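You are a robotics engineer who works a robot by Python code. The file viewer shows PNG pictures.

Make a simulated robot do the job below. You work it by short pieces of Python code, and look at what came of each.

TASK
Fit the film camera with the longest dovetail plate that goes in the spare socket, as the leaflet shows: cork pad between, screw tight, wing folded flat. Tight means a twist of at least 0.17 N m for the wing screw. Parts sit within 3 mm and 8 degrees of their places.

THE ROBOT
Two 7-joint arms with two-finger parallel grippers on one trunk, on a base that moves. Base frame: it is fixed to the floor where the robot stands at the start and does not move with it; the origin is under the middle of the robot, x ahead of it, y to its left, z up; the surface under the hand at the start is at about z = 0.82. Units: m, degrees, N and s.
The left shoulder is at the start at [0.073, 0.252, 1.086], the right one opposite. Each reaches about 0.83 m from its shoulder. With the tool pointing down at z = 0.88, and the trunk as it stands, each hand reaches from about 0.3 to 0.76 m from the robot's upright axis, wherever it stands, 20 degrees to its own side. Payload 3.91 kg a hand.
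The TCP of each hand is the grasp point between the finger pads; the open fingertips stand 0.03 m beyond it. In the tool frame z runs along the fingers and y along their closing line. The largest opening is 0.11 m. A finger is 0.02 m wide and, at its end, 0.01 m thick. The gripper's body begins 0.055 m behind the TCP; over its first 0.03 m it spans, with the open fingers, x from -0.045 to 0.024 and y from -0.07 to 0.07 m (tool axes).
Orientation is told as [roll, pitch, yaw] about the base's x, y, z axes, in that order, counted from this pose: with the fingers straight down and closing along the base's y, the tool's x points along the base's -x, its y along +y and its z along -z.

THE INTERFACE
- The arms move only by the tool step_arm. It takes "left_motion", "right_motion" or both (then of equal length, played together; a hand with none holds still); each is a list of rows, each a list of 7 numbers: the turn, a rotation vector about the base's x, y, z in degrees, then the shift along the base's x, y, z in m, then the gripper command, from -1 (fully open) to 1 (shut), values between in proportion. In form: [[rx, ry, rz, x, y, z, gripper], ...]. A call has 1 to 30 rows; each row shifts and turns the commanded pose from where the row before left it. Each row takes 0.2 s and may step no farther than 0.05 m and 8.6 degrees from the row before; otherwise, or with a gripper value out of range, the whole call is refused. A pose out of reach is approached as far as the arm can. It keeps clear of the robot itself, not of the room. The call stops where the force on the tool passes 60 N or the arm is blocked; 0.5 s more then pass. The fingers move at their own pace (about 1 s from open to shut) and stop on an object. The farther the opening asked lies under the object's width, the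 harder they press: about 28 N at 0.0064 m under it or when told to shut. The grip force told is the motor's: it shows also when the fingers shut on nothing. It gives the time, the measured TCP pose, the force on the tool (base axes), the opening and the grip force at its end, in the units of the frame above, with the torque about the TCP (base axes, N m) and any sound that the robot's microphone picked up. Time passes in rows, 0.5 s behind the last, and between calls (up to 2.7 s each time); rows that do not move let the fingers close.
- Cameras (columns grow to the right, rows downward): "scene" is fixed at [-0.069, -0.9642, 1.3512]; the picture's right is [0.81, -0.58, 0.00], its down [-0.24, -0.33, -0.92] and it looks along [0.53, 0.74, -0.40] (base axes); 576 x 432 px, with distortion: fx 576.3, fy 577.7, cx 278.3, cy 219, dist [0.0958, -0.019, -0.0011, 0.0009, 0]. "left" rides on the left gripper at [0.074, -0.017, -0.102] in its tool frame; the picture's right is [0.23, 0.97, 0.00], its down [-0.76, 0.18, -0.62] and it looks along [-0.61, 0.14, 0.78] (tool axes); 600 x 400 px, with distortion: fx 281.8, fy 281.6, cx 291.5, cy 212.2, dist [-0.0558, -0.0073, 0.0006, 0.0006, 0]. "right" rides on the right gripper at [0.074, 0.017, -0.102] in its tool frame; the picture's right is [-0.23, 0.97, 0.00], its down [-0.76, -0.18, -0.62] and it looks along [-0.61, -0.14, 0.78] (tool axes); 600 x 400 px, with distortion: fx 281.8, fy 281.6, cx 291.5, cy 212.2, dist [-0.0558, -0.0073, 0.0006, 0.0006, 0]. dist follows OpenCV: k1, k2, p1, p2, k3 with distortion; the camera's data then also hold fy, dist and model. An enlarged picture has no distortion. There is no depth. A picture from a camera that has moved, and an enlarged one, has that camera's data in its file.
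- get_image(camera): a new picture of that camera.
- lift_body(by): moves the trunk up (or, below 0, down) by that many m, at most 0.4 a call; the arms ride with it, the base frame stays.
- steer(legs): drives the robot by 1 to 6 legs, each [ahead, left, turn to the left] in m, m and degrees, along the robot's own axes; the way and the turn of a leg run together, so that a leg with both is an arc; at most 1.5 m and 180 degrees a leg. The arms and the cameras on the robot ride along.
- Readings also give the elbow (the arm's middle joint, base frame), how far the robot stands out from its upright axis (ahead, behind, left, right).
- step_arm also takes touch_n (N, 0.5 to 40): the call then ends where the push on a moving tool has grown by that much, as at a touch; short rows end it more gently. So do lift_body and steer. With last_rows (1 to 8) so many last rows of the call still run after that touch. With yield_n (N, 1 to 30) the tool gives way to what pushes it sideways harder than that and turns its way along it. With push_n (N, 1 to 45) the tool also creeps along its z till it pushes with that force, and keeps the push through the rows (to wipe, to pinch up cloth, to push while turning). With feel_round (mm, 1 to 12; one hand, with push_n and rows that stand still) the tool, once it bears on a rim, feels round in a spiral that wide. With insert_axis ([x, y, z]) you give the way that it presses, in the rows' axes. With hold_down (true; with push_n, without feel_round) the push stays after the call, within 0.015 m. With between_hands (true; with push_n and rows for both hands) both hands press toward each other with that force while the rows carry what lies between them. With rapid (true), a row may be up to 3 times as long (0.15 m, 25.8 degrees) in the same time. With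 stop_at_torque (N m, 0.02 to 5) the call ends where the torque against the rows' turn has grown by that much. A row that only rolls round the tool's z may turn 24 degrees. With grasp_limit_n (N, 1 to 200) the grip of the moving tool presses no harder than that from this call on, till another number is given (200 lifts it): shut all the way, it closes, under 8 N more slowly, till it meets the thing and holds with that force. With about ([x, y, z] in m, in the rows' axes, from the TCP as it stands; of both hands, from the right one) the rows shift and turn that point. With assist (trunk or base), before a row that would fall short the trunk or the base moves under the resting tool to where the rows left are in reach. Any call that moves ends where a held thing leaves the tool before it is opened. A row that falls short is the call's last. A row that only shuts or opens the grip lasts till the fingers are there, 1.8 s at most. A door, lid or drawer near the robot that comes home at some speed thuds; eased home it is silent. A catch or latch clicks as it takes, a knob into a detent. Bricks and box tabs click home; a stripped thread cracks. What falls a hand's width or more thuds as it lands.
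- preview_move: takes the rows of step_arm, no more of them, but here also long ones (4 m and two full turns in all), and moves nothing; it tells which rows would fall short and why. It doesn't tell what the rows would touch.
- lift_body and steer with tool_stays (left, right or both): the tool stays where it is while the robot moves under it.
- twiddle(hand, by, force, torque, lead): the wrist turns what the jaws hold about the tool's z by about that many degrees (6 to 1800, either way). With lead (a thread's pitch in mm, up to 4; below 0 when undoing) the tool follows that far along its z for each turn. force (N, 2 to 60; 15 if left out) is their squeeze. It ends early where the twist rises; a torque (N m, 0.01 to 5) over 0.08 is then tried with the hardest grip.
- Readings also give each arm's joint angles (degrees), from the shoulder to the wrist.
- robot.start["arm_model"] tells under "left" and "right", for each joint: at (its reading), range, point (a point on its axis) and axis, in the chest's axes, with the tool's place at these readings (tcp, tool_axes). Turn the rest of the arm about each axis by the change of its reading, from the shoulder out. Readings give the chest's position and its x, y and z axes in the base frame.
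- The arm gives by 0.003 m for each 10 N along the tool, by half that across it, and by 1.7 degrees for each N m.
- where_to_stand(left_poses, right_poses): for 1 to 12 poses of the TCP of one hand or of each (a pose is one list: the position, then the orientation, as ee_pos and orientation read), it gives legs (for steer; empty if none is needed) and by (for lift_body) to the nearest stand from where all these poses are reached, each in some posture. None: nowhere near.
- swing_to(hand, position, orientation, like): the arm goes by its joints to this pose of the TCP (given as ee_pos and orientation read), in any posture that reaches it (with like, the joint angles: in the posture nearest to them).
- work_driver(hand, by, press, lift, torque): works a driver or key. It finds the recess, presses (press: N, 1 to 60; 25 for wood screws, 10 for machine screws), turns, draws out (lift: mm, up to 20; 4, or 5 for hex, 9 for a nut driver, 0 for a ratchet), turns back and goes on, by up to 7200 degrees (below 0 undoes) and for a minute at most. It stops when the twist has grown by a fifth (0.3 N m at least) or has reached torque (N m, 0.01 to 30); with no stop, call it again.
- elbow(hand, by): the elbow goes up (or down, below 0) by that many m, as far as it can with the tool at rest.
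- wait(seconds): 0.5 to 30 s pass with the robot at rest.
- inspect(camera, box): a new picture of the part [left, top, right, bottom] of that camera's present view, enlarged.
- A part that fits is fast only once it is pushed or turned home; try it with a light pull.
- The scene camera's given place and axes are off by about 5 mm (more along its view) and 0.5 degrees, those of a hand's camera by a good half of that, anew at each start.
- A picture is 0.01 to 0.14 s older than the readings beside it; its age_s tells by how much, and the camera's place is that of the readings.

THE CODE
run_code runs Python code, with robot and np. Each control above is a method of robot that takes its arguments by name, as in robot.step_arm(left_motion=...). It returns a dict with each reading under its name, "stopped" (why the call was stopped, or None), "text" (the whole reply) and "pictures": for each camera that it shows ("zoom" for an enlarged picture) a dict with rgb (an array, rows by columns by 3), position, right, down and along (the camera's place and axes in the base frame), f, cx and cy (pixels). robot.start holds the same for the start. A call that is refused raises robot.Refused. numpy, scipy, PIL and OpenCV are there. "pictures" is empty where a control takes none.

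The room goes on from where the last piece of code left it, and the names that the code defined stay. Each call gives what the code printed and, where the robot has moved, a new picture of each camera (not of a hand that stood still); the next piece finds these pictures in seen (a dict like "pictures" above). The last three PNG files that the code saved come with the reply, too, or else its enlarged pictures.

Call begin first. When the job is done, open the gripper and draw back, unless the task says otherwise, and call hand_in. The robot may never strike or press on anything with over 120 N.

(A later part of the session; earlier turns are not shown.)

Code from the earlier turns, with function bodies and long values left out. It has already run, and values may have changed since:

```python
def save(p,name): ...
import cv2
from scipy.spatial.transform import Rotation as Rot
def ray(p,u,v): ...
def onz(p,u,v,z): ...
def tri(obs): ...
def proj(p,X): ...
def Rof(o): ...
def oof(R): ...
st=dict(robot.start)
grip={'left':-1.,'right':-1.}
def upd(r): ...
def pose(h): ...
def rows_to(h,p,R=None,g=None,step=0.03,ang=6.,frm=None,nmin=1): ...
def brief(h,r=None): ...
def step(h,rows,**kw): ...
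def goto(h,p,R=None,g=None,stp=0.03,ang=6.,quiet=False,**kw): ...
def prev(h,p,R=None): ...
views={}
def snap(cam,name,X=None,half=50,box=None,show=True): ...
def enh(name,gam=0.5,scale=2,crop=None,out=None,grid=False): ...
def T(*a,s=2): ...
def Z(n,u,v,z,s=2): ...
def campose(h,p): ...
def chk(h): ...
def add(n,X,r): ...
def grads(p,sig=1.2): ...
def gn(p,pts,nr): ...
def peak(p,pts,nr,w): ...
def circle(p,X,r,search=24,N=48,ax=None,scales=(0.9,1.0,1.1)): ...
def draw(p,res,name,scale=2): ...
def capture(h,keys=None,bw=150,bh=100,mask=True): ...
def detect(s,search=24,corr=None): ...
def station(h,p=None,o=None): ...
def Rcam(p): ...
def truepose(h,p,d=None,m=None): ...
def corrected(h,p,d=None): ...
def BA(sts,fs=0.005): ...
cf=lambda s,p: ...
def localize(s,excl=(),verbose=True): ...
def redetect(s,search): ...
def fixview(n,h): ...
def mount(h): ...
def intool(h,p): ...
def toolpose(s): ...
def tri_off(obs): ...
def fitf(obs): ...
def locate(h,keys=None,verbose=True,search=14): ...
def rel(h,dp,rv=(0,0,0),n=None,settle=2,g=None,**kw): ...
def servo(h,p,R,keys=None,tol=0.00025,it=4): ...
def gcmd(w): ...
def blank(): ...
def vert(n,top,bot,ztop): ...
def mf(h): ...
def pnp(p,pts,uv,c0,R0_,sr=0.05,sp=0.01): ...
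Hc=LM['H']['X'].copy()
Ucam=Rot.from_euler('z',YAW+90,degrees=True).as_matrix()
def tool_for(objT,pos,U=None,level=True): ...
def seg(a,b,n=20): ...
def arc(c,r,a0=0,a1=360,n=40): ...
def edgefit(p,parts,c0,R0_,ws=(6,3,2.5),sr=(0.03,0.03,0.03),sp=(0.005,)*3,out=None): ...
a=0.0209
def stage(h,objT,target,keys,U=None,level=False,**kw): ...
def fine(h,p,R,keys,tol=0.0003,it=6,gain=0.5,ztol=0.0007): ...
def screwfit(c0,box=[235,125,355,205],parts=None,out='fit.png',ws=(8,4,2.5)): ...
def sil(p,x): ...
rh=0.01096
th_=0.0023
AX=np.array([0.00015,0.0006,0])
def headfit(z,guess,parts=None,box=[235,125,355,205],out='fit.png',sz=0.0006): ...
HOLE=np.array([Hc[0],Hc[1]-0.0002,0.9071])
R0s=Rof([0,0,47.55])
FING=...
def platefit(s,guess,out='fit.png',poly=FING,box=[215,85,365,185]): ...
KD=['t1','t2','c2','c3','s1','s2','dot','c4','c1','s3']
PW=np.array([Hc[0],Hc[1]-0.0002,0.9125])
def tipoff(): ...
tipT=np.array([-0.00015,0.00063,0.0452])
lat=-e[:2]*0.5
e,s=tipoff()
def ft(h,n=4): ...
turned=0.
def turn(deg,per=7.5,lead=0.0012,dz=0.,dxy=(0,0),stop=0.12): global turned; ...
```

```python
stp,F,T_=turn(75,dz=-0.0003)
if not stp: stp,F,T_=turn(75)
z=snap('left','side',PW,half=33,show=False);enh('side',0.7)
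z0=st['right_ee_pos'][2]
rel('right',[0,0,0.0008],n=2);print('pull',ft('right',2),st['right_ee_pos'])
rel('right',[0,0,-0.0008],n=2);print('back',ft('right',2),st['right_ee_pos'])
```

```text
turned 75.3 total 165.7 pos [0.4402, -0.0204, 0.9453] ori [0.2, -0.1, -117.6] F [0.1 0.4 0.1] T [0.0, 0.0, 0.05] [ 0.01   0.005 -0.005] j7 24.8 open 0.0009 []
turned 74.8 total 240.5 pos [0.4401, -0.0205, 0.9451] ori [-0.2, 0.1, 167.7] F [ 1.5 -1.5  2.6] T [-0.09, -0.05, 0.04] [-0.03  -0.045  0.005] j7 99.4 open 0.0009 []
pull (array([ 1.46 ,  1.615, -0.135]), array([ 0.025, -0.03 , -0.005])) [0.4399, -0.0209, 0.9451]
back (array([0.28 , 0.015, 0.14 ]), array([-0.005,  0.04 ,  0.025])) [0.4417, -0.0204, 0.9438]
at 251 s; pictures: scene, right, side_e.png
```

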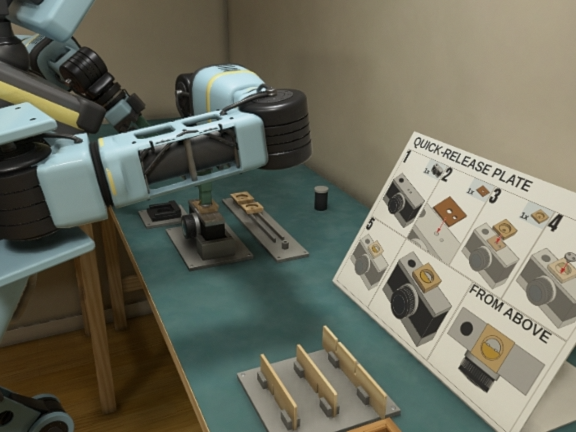

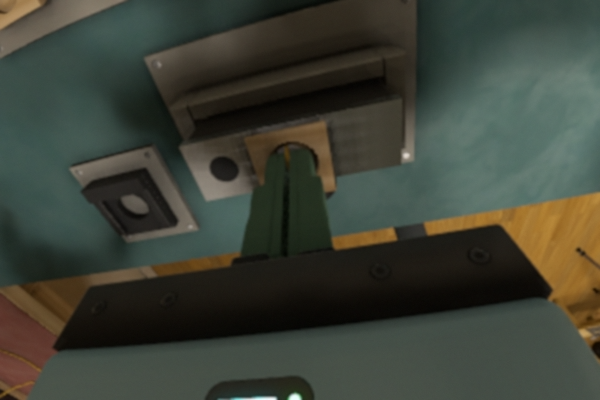

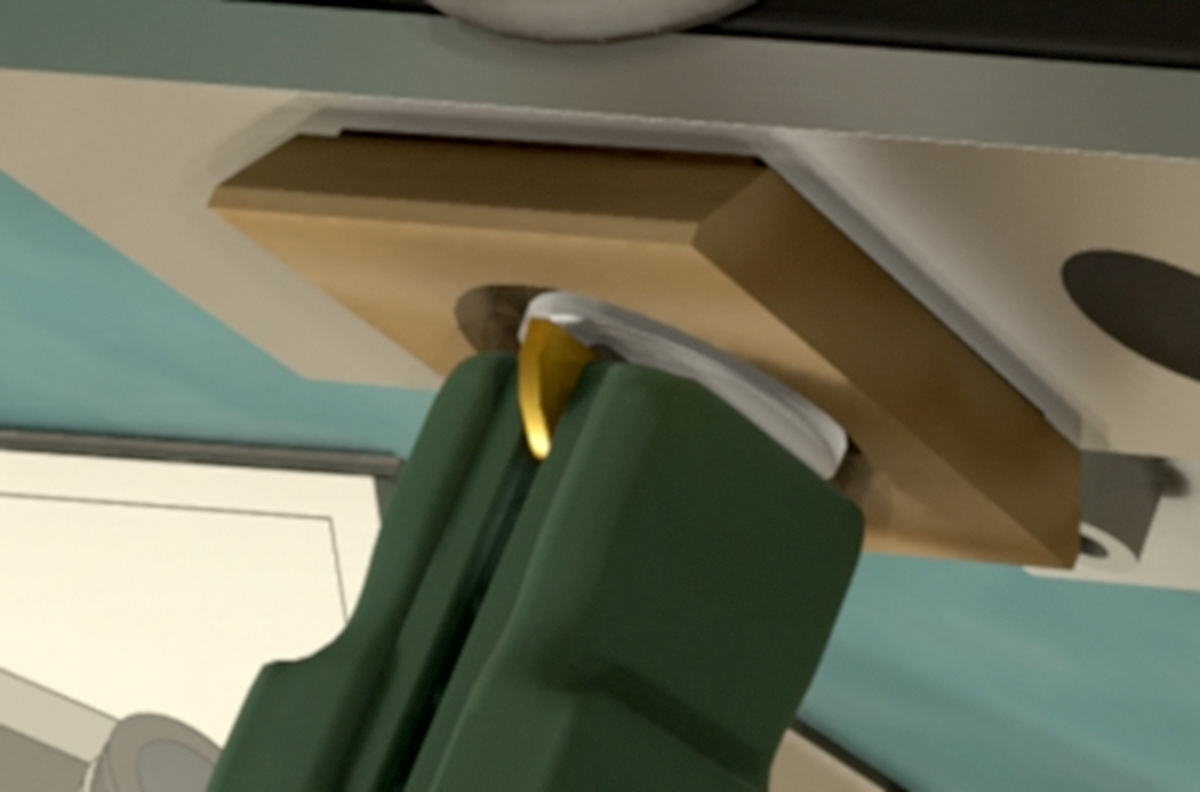

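```python
def unwind(deg=180,up=0.002):
    step('right',[[0,0,0,0,0,0,gcmd(0.036)]]*4)
    assert st['right_opening']>0.033,st['right_opening']
    rel('right',[0,0,up],n=1,settle=0)
    n=int(np.ceil(deg/15));step('right',[[0,0,deg/n,0,0,0,grip['right']]]*n+[[0,0,0,0,0,0,grip['right']]]*2);brief('right')
unwind()
s=locate('right',KD,verbose=False);print(s['tool'][0],oof(s['tool'][1]))
views['held']=robot.inspect(camera='right',box=[225,115,365,208])['pictures']['zoom'];enh('held',0.8)
z=snap('left','side',PW,half=33,show=False);enh('side',0.7)
```

```text
right t 255.5 pos [ 0.4392 -0.0213  0.9479] ori [0.0, 0.0, -12.3] F [-0.1, 0.1, -0.2] T [0.03, 0.0, 0.01] open 0.0359 gf 0.1 stopped None
[ 0.4408 -0.0211  0.947 ] [  0.011    0.1005 -12.2429]
at 256 s; pictures: scene, right, held_e.png, side_e.png
```

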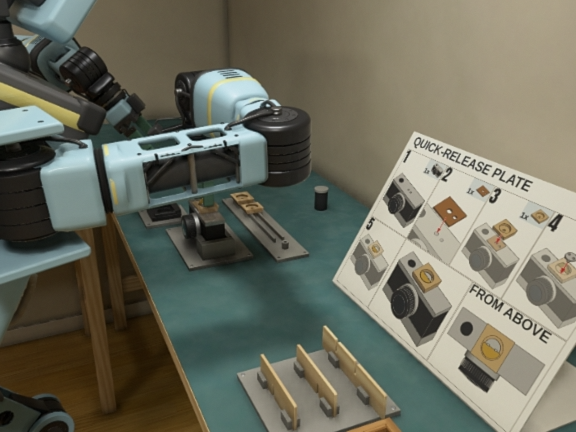

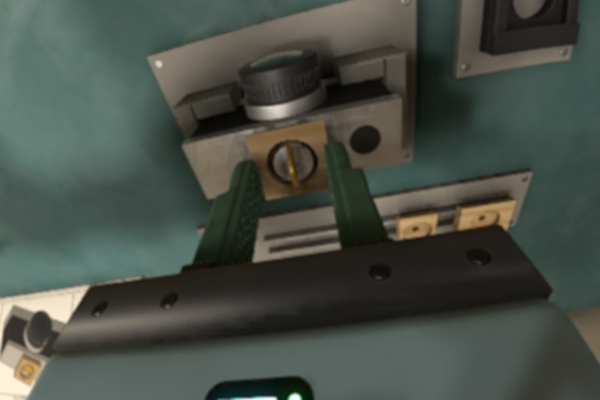

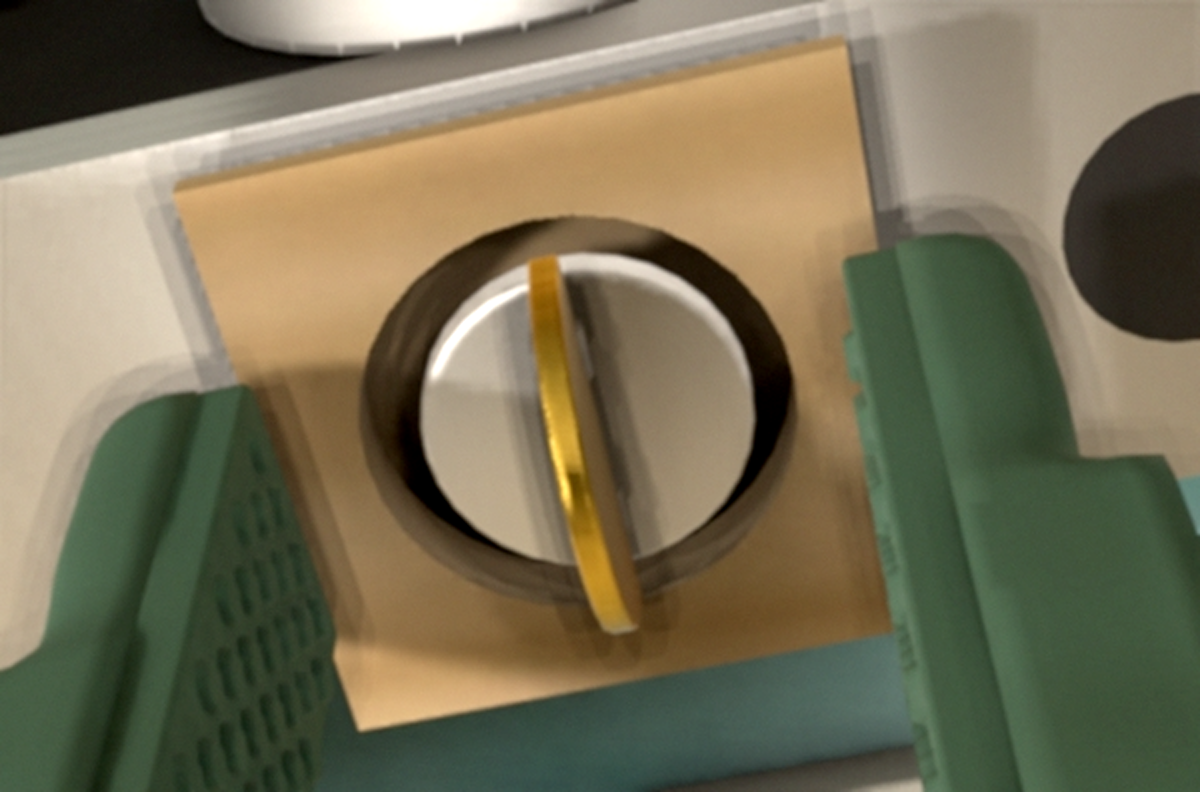

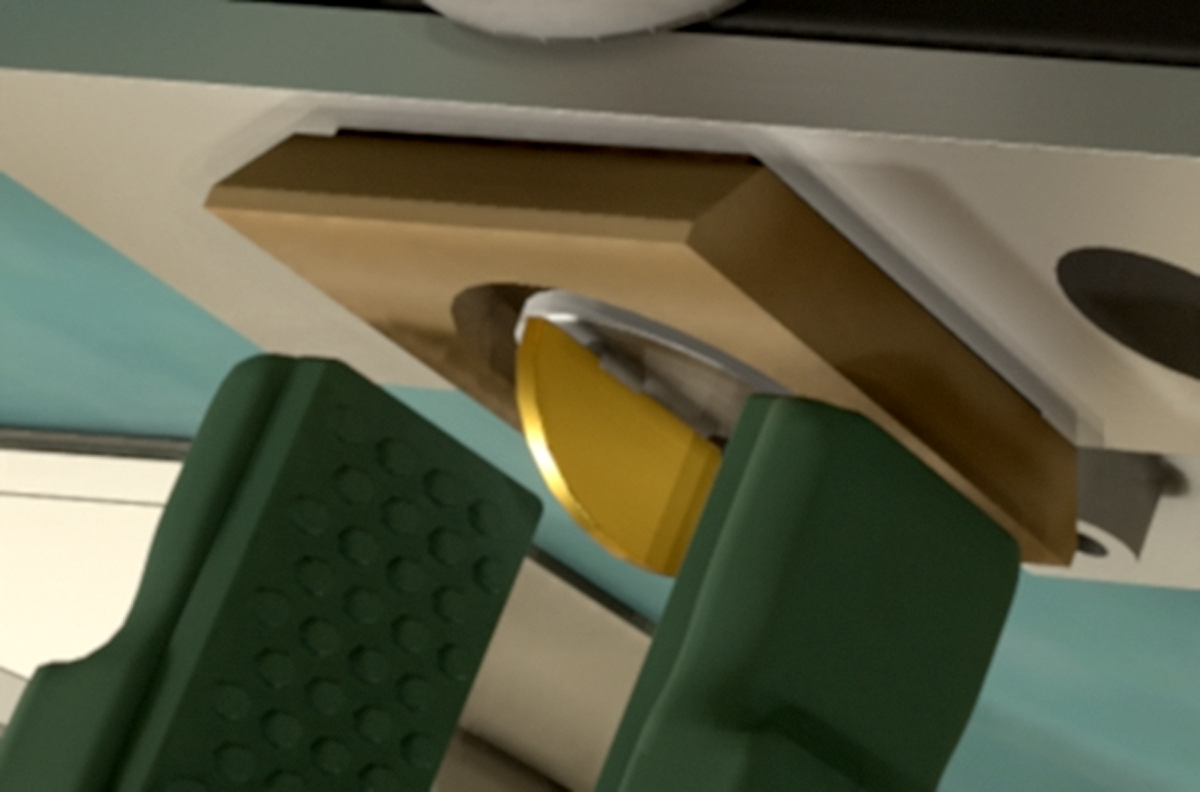

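```python
def regrip(depth,ztcp=0.9452,tol=0.0005):
    s=locate('right',KD,verbose=False);zt=s['tool'][0][2]
    c=headfit(zt-(0.9125-depth),AX,box=[228,118,360,206])
    for i in range(5):
        e=(c-AX)*[1,1,0];dz=ztcp-zt
        if np.linalg.norm(e)<tol and abs(dz)<0.0009: break
        d=pose('right')[1]@e*(0.8 if np.linalg.norm(e)>0.0015 else 0.5);d[2]=dz*0.8 if abs(dz)>0.0006 else 0;rel('right',d,n=2)
        s=locate('right',KD,verbose=False);zt=s['tool'][0][2]
        c=headfit(zt-(0.9125-depth),AX,box=[228,118,360,206])
    print('tcp z',zt,'head top z',zt-c[2])
    step('right',[[0,0,0,0,0,0,gcmd(0.008)]]*4);step('right',[[0,0,0,0,0,0,1.0]]*4);brief('right');print(mf('right'))
regrip(0.0005)
stp,F,T_=turn(90,lead=0.001)
if not stp: stp,F,T_=turn(90,lead=0.001)
if not stp: unwind(up=0.0005)
z=snap('left','side',PW,half=33,show=False);enh('side',0.7)
```

```text
edgefit [-0.422   1.3825 34.0826] rot [ 0.0305  0.012  -0.    ] ok 1.0 med 0.24
edgefit [-0.0491  0.2768 32.0205] rot [0.0325 0.0086 0.    ] ok 1.0 med 0.26
tcp z 0.9450159116704515 head top z 0.9129954319792518
right t 259.4 pos [ 0.4409 -0.0209  0.9439] ori [-0.2, 0.0, -12.6] F [0.0, 0.3, -0.8] T [-0.04, 0.0, -0.01] open 0.0006 gf 28.0 stopped None
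[0.25 0.26 0.08]
turned 89.9 total 330.4 pos [0.4421, -0.0198, 0.944] ori [-0.3, 0.0, -102.3] F [-0.2 -0.2 -0. ] T [-0.03, -0.01, 0.05] [ 0.025 -0.01  -0.005] j7 9.3 open 0.0006 []
turned 90.0 total 420.4 pos [0.4421, -0.0208, 0.9445] ori [-0.1, 0.3, 167.8] F [ 0.1 -0.  -2.4] T [-0.01, -0.04, -0.02] [-0.015 -0.035 -0.025] j7 99.4 open 0.0006 []
right t 273.2 pos [ 0.4413 -0.021   0.9451] ori [0.3, 0.2, -12.4] F [-0.1, -0.7, 0.1] T [-0.02, 0.03, 0.02] open 0.0359 gf 0.0 stopped None
at 273 s; pictures: scene, fit.png, side_e.png
```

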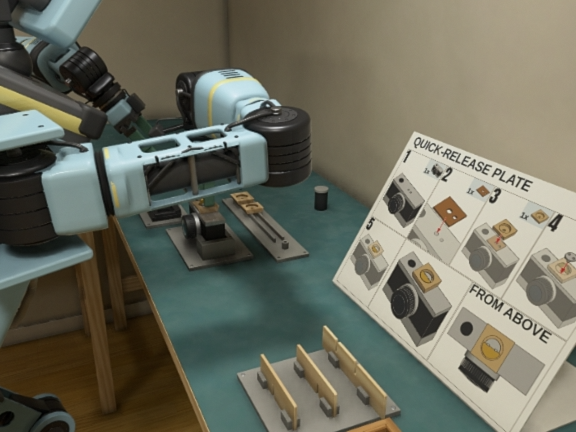

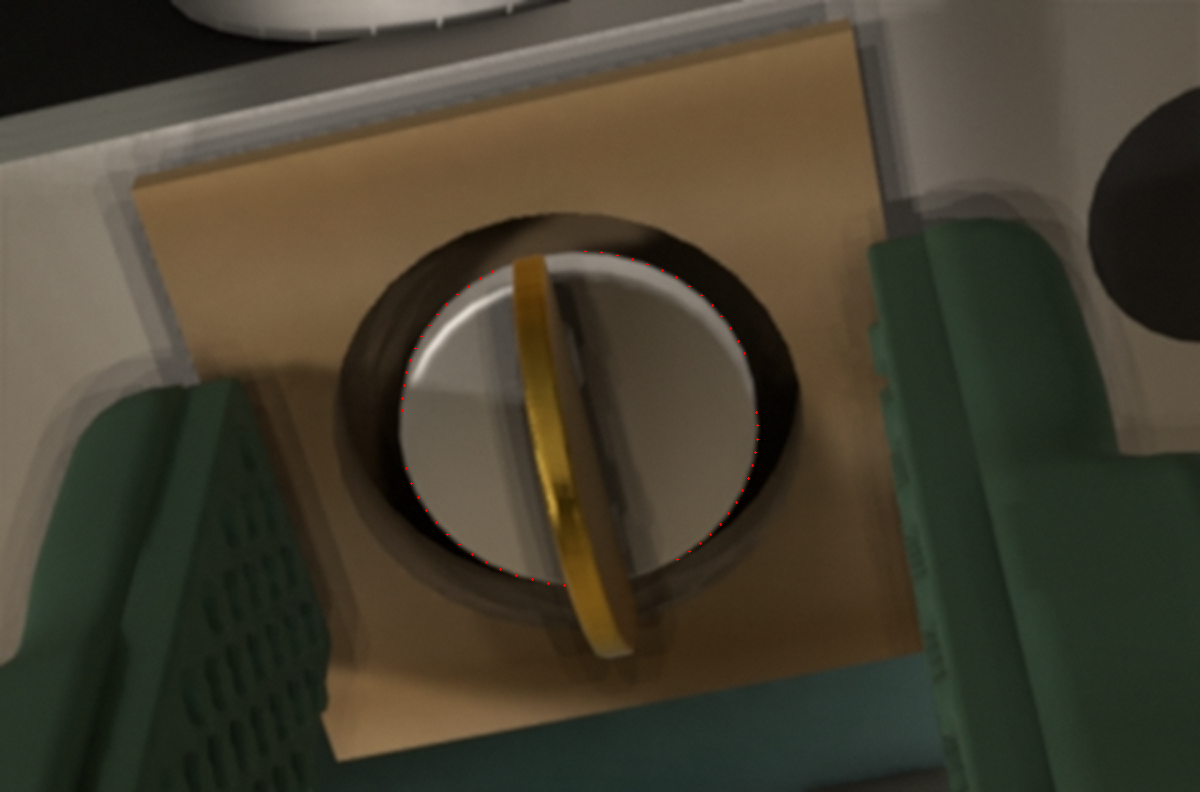

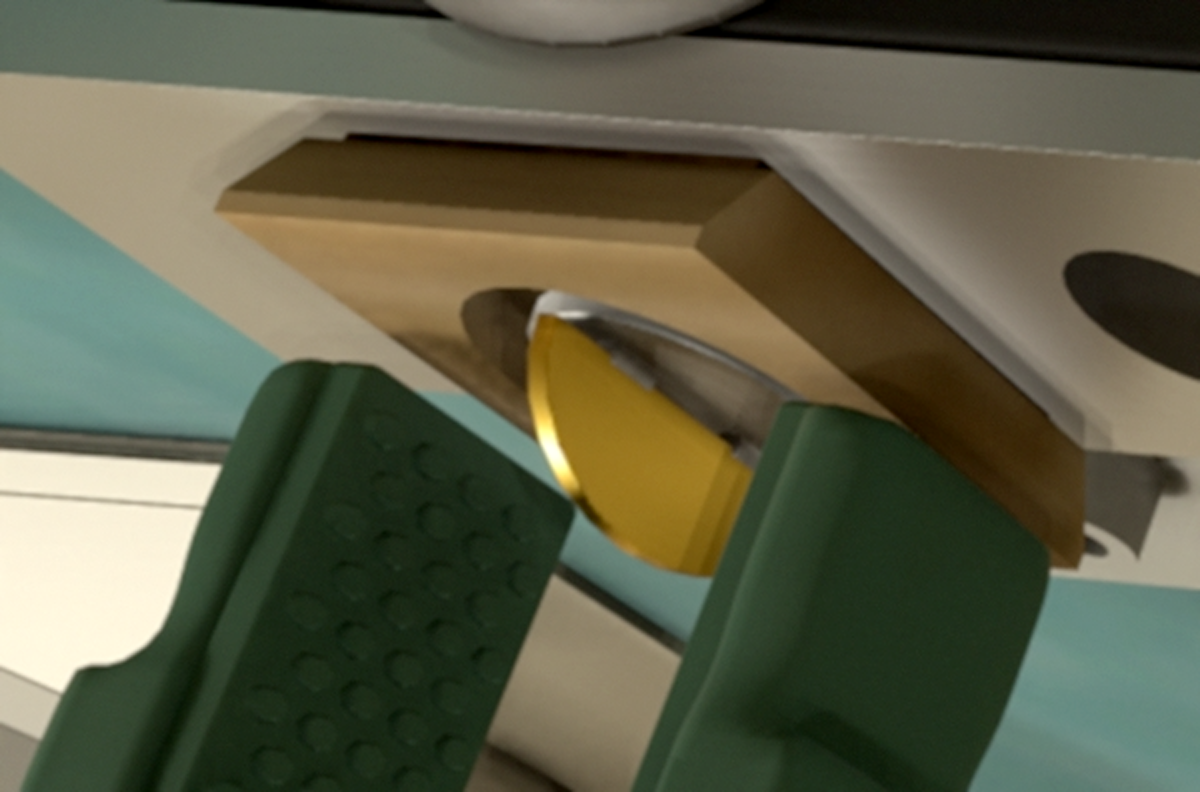

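```python
def stroke(depth,per=5):
    regrip(depth,ztcp=0.9448)
    stp,F,T_=turn(90,per=per,lead=0.00127,stop=0.09)
    if not stp and T_[2]<0.06: stp,F,T_=turn(90,per=per,lead=0.00127,stop=0.09)
    done=bool(stp) or T_[2]>=0.06
    if not done: unwind(up=0.0005)
    z=snap('left','side',PW,half=33,show=False);enh('side',0.7)
    return done
print(stroke(0.0006))
```

```text
edgefit [ 0.7212  0.3702 33.7364] rot [0.0388 0.0122 0.    ] ok 1.0 med 0.2
edgefit [-0.4119  0.0545 32.054 ] rot [0.0379 0.0179 0.    ] ok 1.0 med 0.15
edgefit [ 0.4698  0.3837 32.0362] rot [ 0.0359  0.0151 -0.    ] ok 1.0 med 0.2
tcp z 0.9443690839681338 head top z 0.9123328759166675
right t 278.0 pos [ 0.4419 -0.0205  0.9454] ori [0.3, 0.1, -12.6] F [-0.2, -0.3, 0.5] T [-0.01, -0.01, -0.03] open 0.0008 gf 27.8 stopped None
[ 0.   -0.36  0.18]
turned 89.8 total 510.2 pos [0.4409, -0.0201, 0.9443] ori [-0.1, 0.3, -102.4] F [ 0.4 -0.5 -2.2] T [-0.01, -0.03, 0.0] [ 0.01  -0.035  0.02 ] j7 9.8 open 0.0008 []
turned 90.2 total 600.4 pos [0.4407, -0.0209, 0.9445] ori [-0.1, 0.3, 167.5] F [-0.1  0.3 -3. ] T [-0.03, 0.03, 0.02] [0.03  0.01  0.005] j7 99.6 open 0.0008 []
right t 294.6 pos [ 0.4404 -0.0208  0.9455] ori [0.0, 0.2, -12.3] F [0.6, 1.0, 0.8] T [0.01, -0.01, -0.03] open 0.036 gf 0.0 stopped None
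False
at 295 s; pictures: scene, fit.png, side_e.png
```

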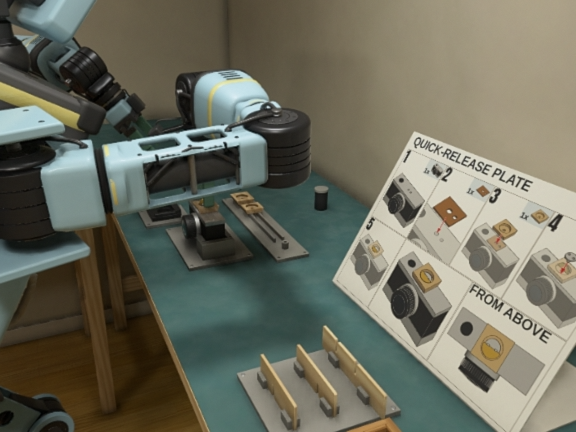

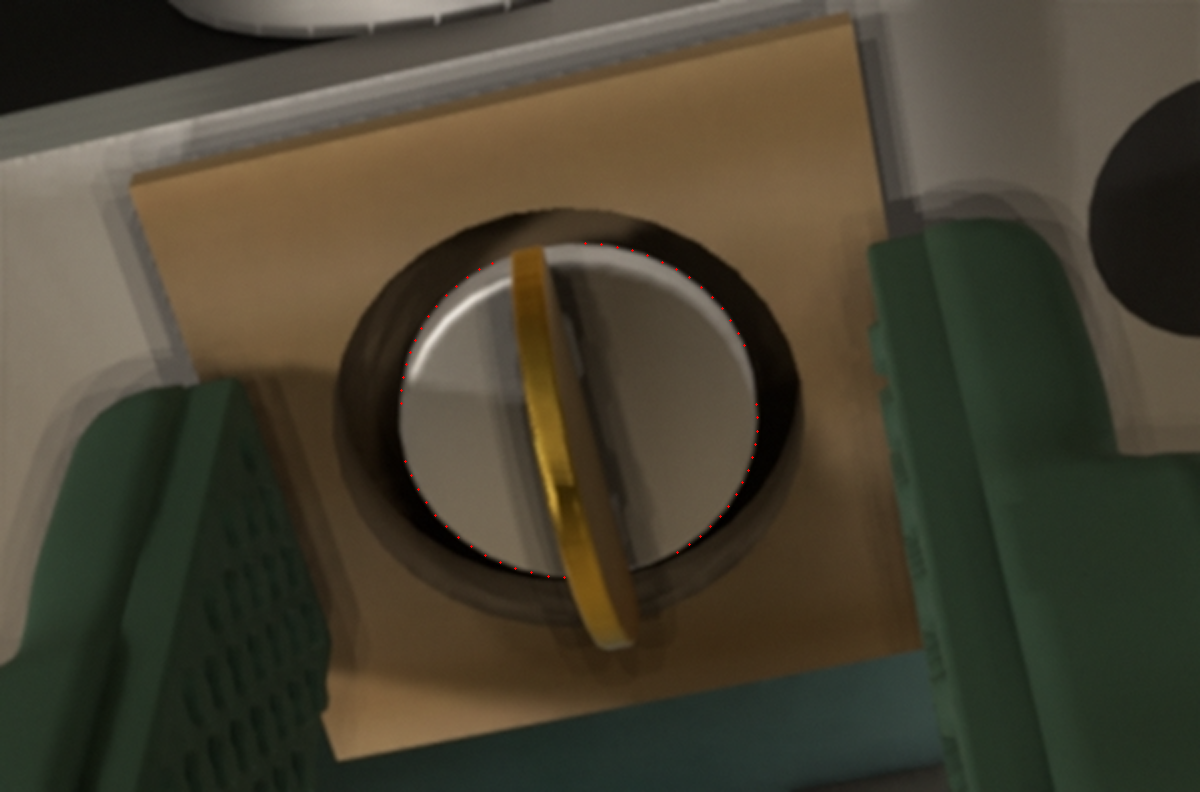

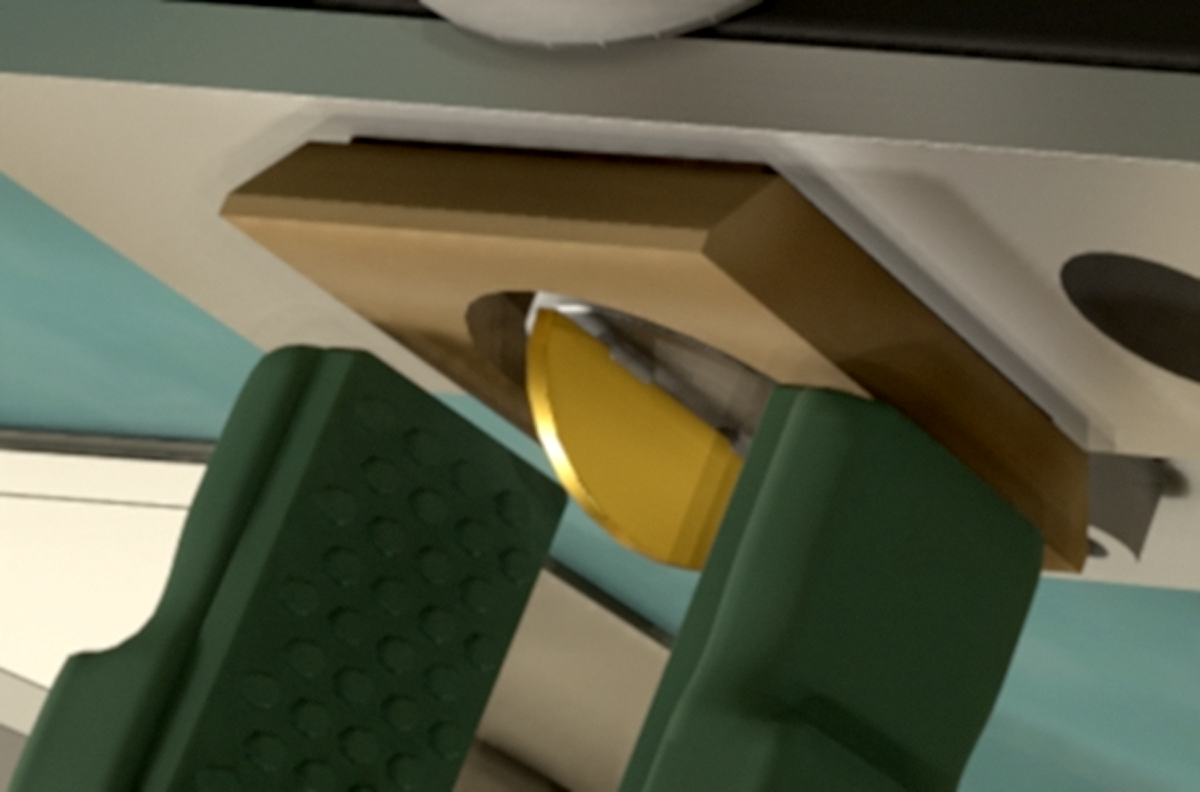

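```python
def stroke(depth,per=4.5):
    regrip(depth,ztcp=0.9450)
    stp,F,T_=turn(90,per=per,lead=0.00127,stop=0.09,dz=-0.0004)
    if not stp and T_[2]<0.06: stp,F,T_=turn(90,per=per,lead=0.00127,stop=0.09,dz=float(np.clip(F[2]*0.0003,-0.0008,0.0008)))
    done=bool(stp) or T_[2]>=0.06
    if not done: unwind(up=0.001)
    z=snap('left','side',PW,half=33,show=False);enh('side',0.7)
    return done
print(stroke(0.001))
```

```text
edgefit [ 0.1055  0.575  33.3138] rot [ 0.0199 -0.001  -0.    ] ok 1.0 med 0.1
tcp z 0.9449463470416037 head top z 0.9116325550485889
right t 297.6 pos [ 0.4402 -0.0209  0.9455] ori [0.0, 0.2, -12.3] F [-0.2, 0.8, 0.4] T [-0.01, 0.03, 0.04] open 0.001 gf 27.8 stopped None
[-0.11  0.02 -0.02]
turned 90.2 total 690.6 pos [0.4403, -0.0208, 0.9452] ori [0.0, 0.1, -102.4] F [ 0.7 -0.9  0.1] T [0.01, -0.06, 0.02] [-0.02  -0.01  -0.005] j7 9.9 open 0.001 []
turned 90.1 total 780.7 pos [0.4419, -0.019, 0.9453] ori [0.1, 0.1, 167.4] F [ 0.9 -2.1 -0.1] T [-0.15, -0.16, 0.03] [-0.08 -0.09  0.  ] j7 99.6 open 0.001 []
right t 313.8 pos [ 0.4406 -0.0212  0.9455] ori [-0.1, -0.2, -12.3] F [0.0, 0.0, 0.0] T [0.0, 0.02, 0.0] open 0.0358 gf 0.0 stopped None
False
at 314 s; pictures: scene, fit.png, side_e.png
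```

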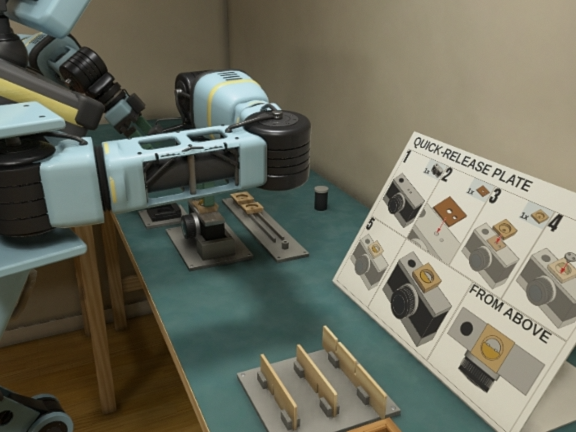

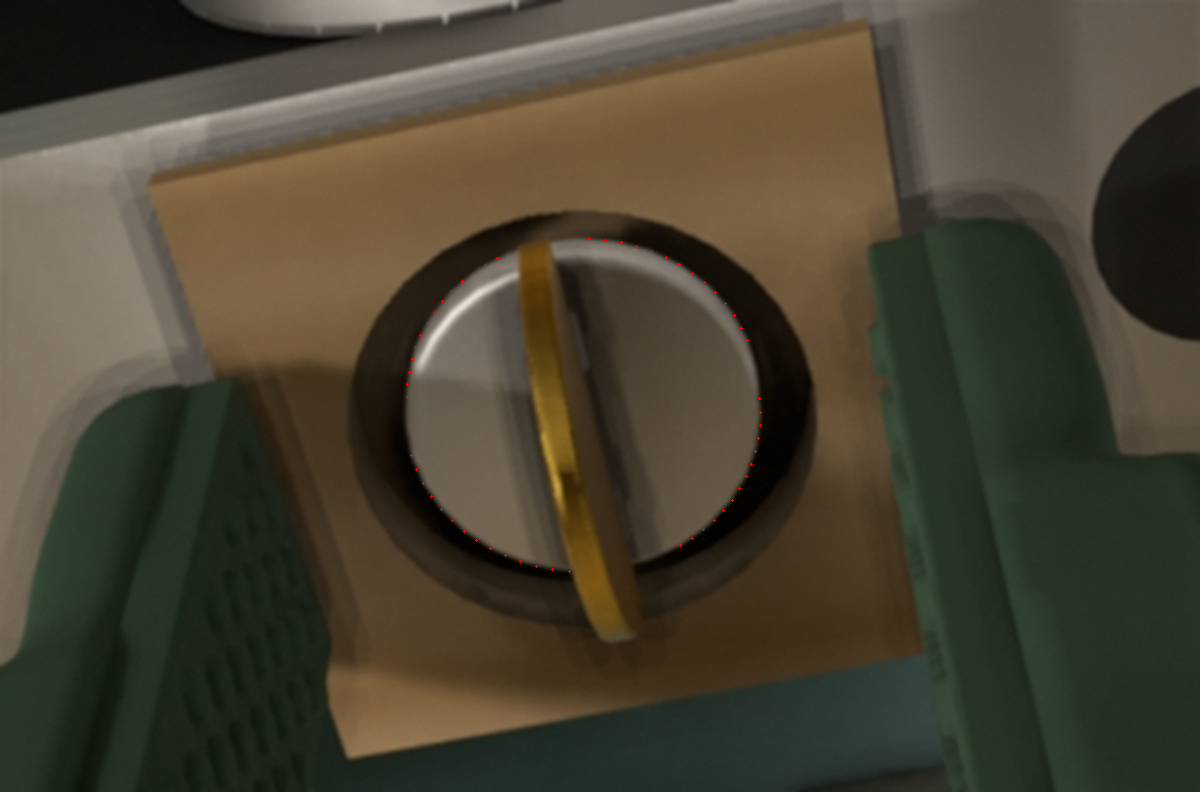

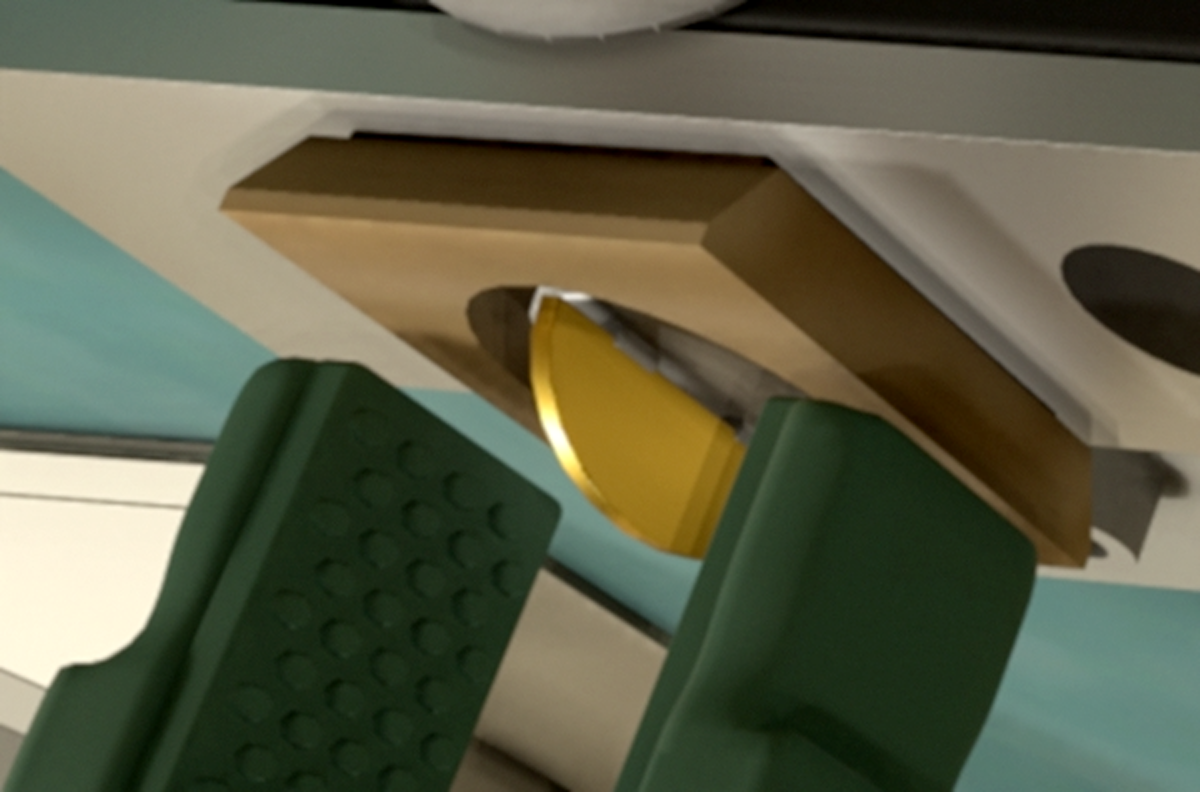

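```python
print(stroke(0.0016))
```

```text
edgefit [ 1.0829  1.8774 35.2878] rot [ 0.0196  0.0069 -0.    ] ok 1.0 med 0.12
edgefit [-0.4403  0.6484 34.1027] rot [0.0182 0.0039 0.    ] ok 1.0 med 0.1
edgefit [ 0.0001 -0.2846 34.0789] rot [ 0.0182  0.0006 -0.    ] ok 1.0 med 0.13
edgefit [ 0.2759  0.5603 34.1468] rot [0.0179 0.0028 0.    ] ok 1.0 med 0.12
tcp z 0.9450810251637592 head top z 0.9109342287075909
right t 319.5 pos [ 0.4404 -0.0199  0.9449] ori [-0.1, -0.1, -12.6] F [-0.6, -1.7, 0.1] T [-0.06, 0.04, -0.02] open 0.0008 gf 25.6 stopped None
[ 0.08 -1.83  0.37]
turned 89.8 total 870.5 pos [0.4414, -0.0203, 0.9441] ori [-0.1, 0.0, -102.5] F [ 0.9 -0.  -0.1] T [0.0, -0.04, 0.03] [ 0.01  -0.02  -0.005] j7 9.8 open 0.0008 []
turned 90.0 total 960.5 pos [0.4412, -0.0182, 0.9453] ori [-0.1, 0.1, 167.5] F [ 0.8 -0.7 -1.8] T [-0.04, -0.22, 0.03] [-0.025 -0.105  0.015] j7 100.0 open 0.0008 []
right t 337.0 pos [ 0.4412 -0.02    0.9465] ori [0.0, -0.2, -12.3] F [1.3, -0.6, -1.1] T [-0.01, 0.03, 0.01] open 0.0361 gf 0.0 stopped None
False
at 337 s; pictures: scene, fit.png, side_e.png
```

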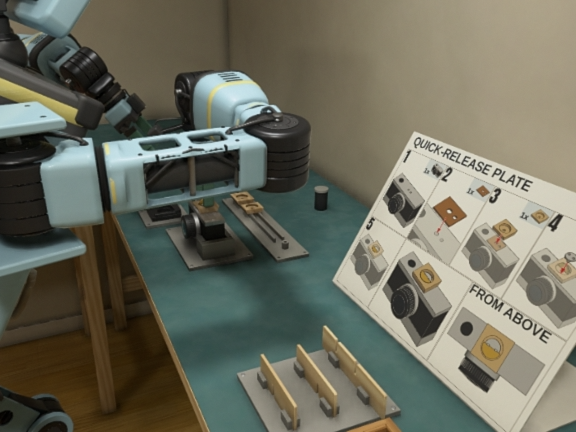

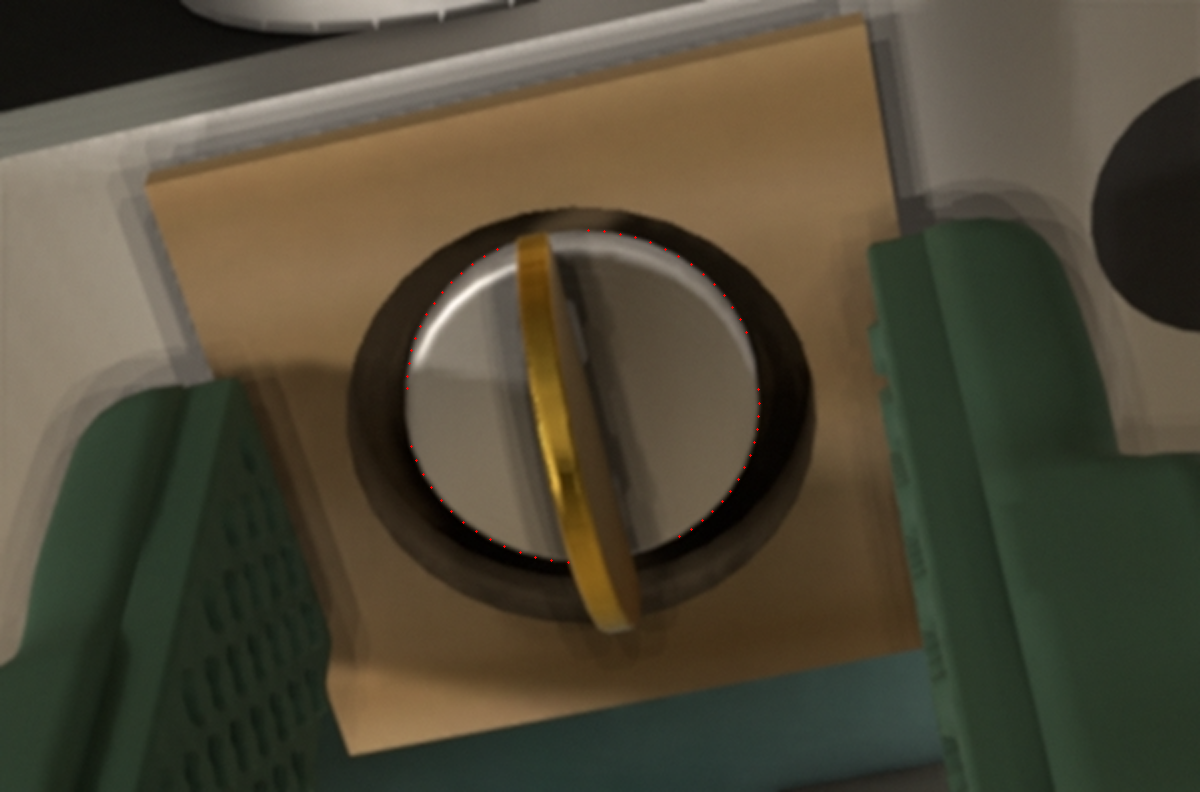

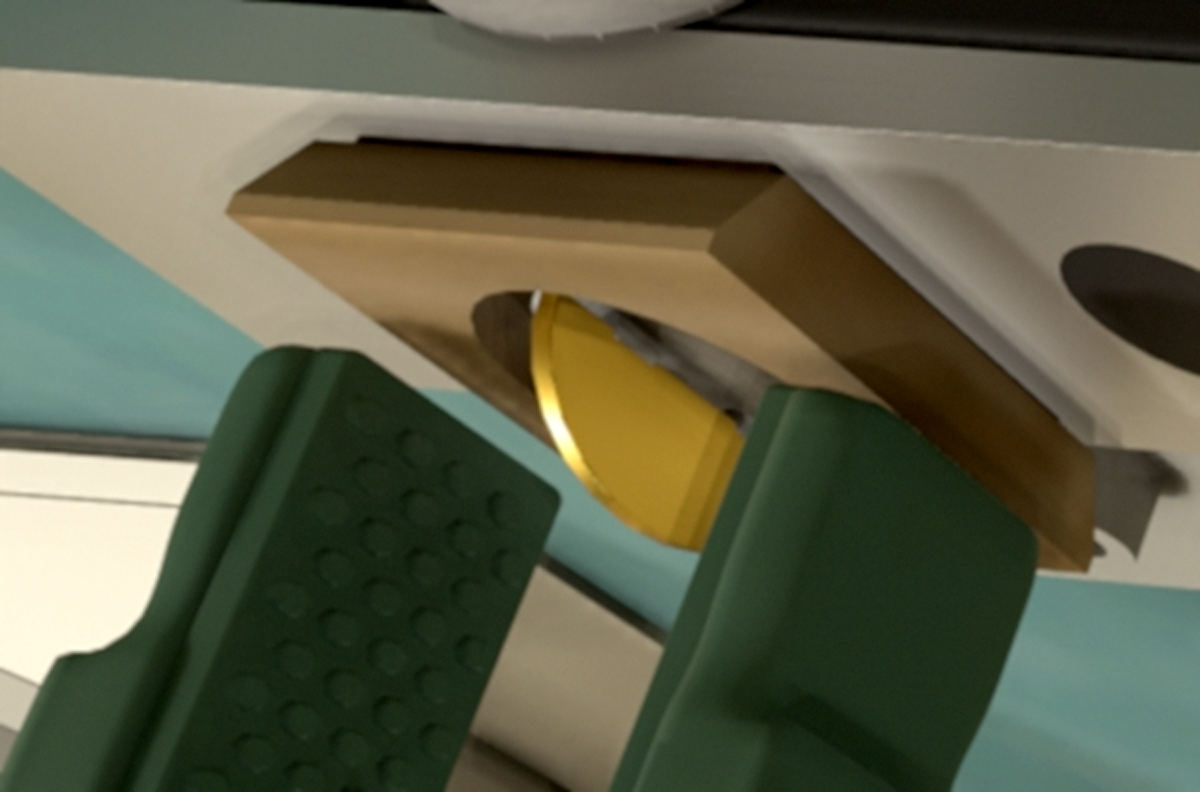

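```python
def stroke2(depth):
    regrip(depth,ztcp=0.9447)
    F=np.zeros(3);done=False
    for k in range(4):
        stp,F,T_=turn(45,per=3,lead=0.00127,stop=0.09,dz=float(np.clip(F[2]*0.00025-0.0001,-0.0006,0.0006)),dxy=np.clip(F[:2]*0.00012,-0.0003,0.0003))
        if stp or T_[2]>=0.06: done=True;break
    if not done: unwind(up=0.001)
    z=snap('left','side',PW,half=33,show=False);enh('side',0.7)
    return done
print(stroke2(0.0022))
```

```text
edgefit [-0.0026  0.8445 35.4804] rot [ 0.0147  0.0092 -0.    ] ok 1.0 med 0.13
tcp z 0.9452423834068581 head top z 0.9097619983072902
right t 340.4 pos [ 0.4412 -0.0199  0.9464] ori [-0.1, -0.1, -12.3] F [-0.1, 0.5, 0.0] T [-0.05, 0.0, 0.01] open 0.0009 gf 28.2 stopped None
[ 0.03 -0.2  -0.01]
turned 45.1 total 1005.6 pos [0.4405, -0.0202, 0.9453] ori [-0.3, 0.1, -57.4] F [-0.2  0.2 -2. ] T [0.03, -0.02, -0.02] [-0.02  -0.025  0.   ] j7 -35.3 open 0.0009 []
turned 45.2 total 1050.8 pos [0.4406, -0.0195, 0.9441] ori [0.0, 0.0, -102.6] F [ 1.5 -1.3  2.3] T [0.02, -0.03, -0.02] [-0.065 -0.065  0.03 ] j7 10.0 open 0.0009 []
turned 44.7 total 1095.5 pos [0.4411, -0.0192, 0.9439] ori [0.0, 0.1, -147.2] F [ 0.6 -0.  -0.2] T [-0.04, 0.01, 0.01] [-0.025 -0.015  0.03 ] j7 54.6 open 0.0009 []
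turned 45.2 total 1140.7 pos [0.4405, -0.0192, 0.9438] ori [-0.3, 0.2, 167.6] F [ 2.6 -1.9  2.6] T [-0.04, -0.16, 0.02] [-0.03  -0.145  0.025] j7 100.0 open 0.0009 []
right t 364.0 pos [ 0.4421 -0.0199  0.9453] ori [0.0, 0.0, -12.3] F [-0.7, 0.4, 0.3] T [-0.01, -0.01, -0.04] open 0.0359 gf 0.1 stopped None
False
at 364 s; pictures: scene, fit.png, side_e.png
```

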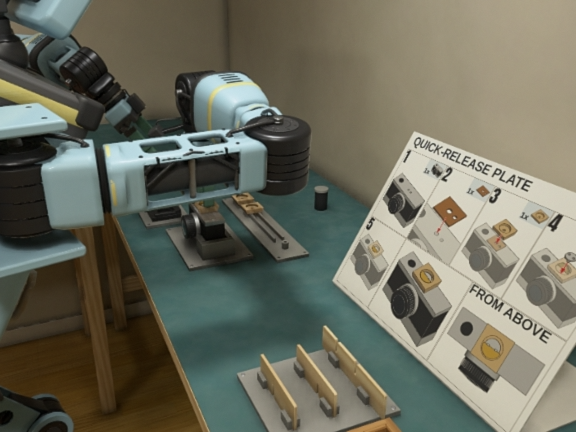

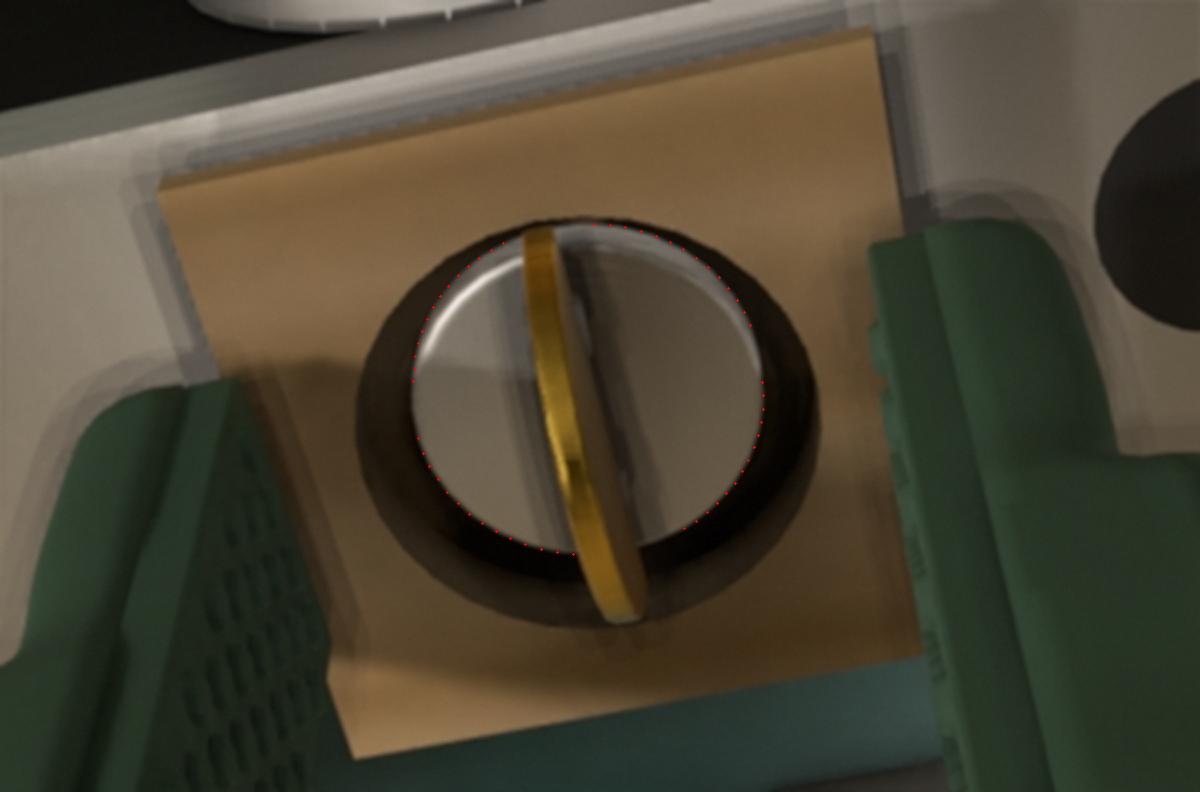

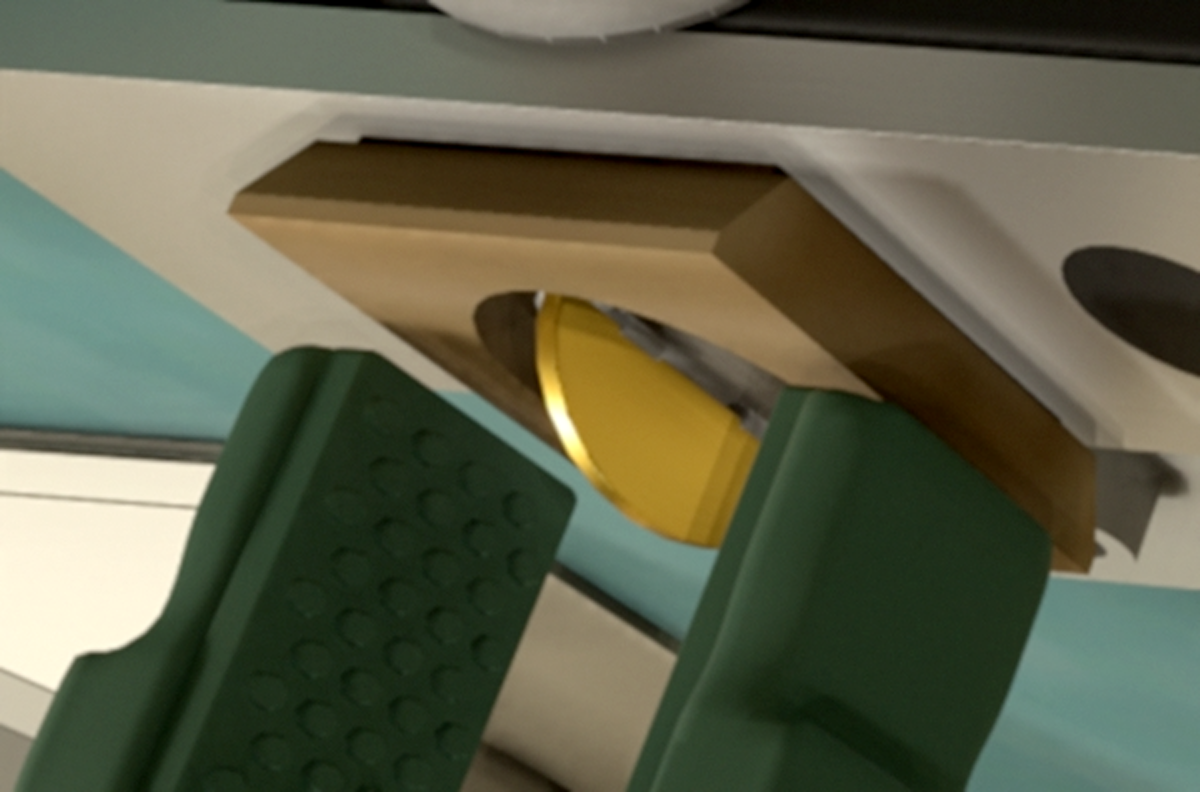

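```python
SH=[arc((0,0,0),rh,165,258,18),arc((0,0,0),rh,292,375,18),arc((0,0,-th_),rh,15,45,6),arc((0,0,-th_),rh,135,165,6)]
print(stroke2(0.0032))
```

```text
edgefit [ 0.5372  0.4559 35.7848] rot [ 0.0298 -0.0072  0.    ] ok 0.98 med 0.16
tcp z 0.9449507631332146 head top z 0.9091659795566341
right t 367.2 pos [ 0.4421 -0.0201  0.9452] ori [-0.1, 0.0, -12.4] F [1.9, -0.5, -0.3] T [0.04, -0.02, -0.02] open 0.0008 gf 27.9 stopped None
[ 0.18 -0.2   0.55]
turned 45.0 total 1185.7 pos [0.4408, -0.0208, 0.9439] ori [0.1, 0.1, -57.4] F [ 0.3 -0.4  0.2] T [0.02, -0.05, 0.03] [ 0.055 -0.04   0.06 ] j7 -35.1 open 0.0008 []
True
at 372 s; pictures: scene, right, fit.png, side_e.png
```

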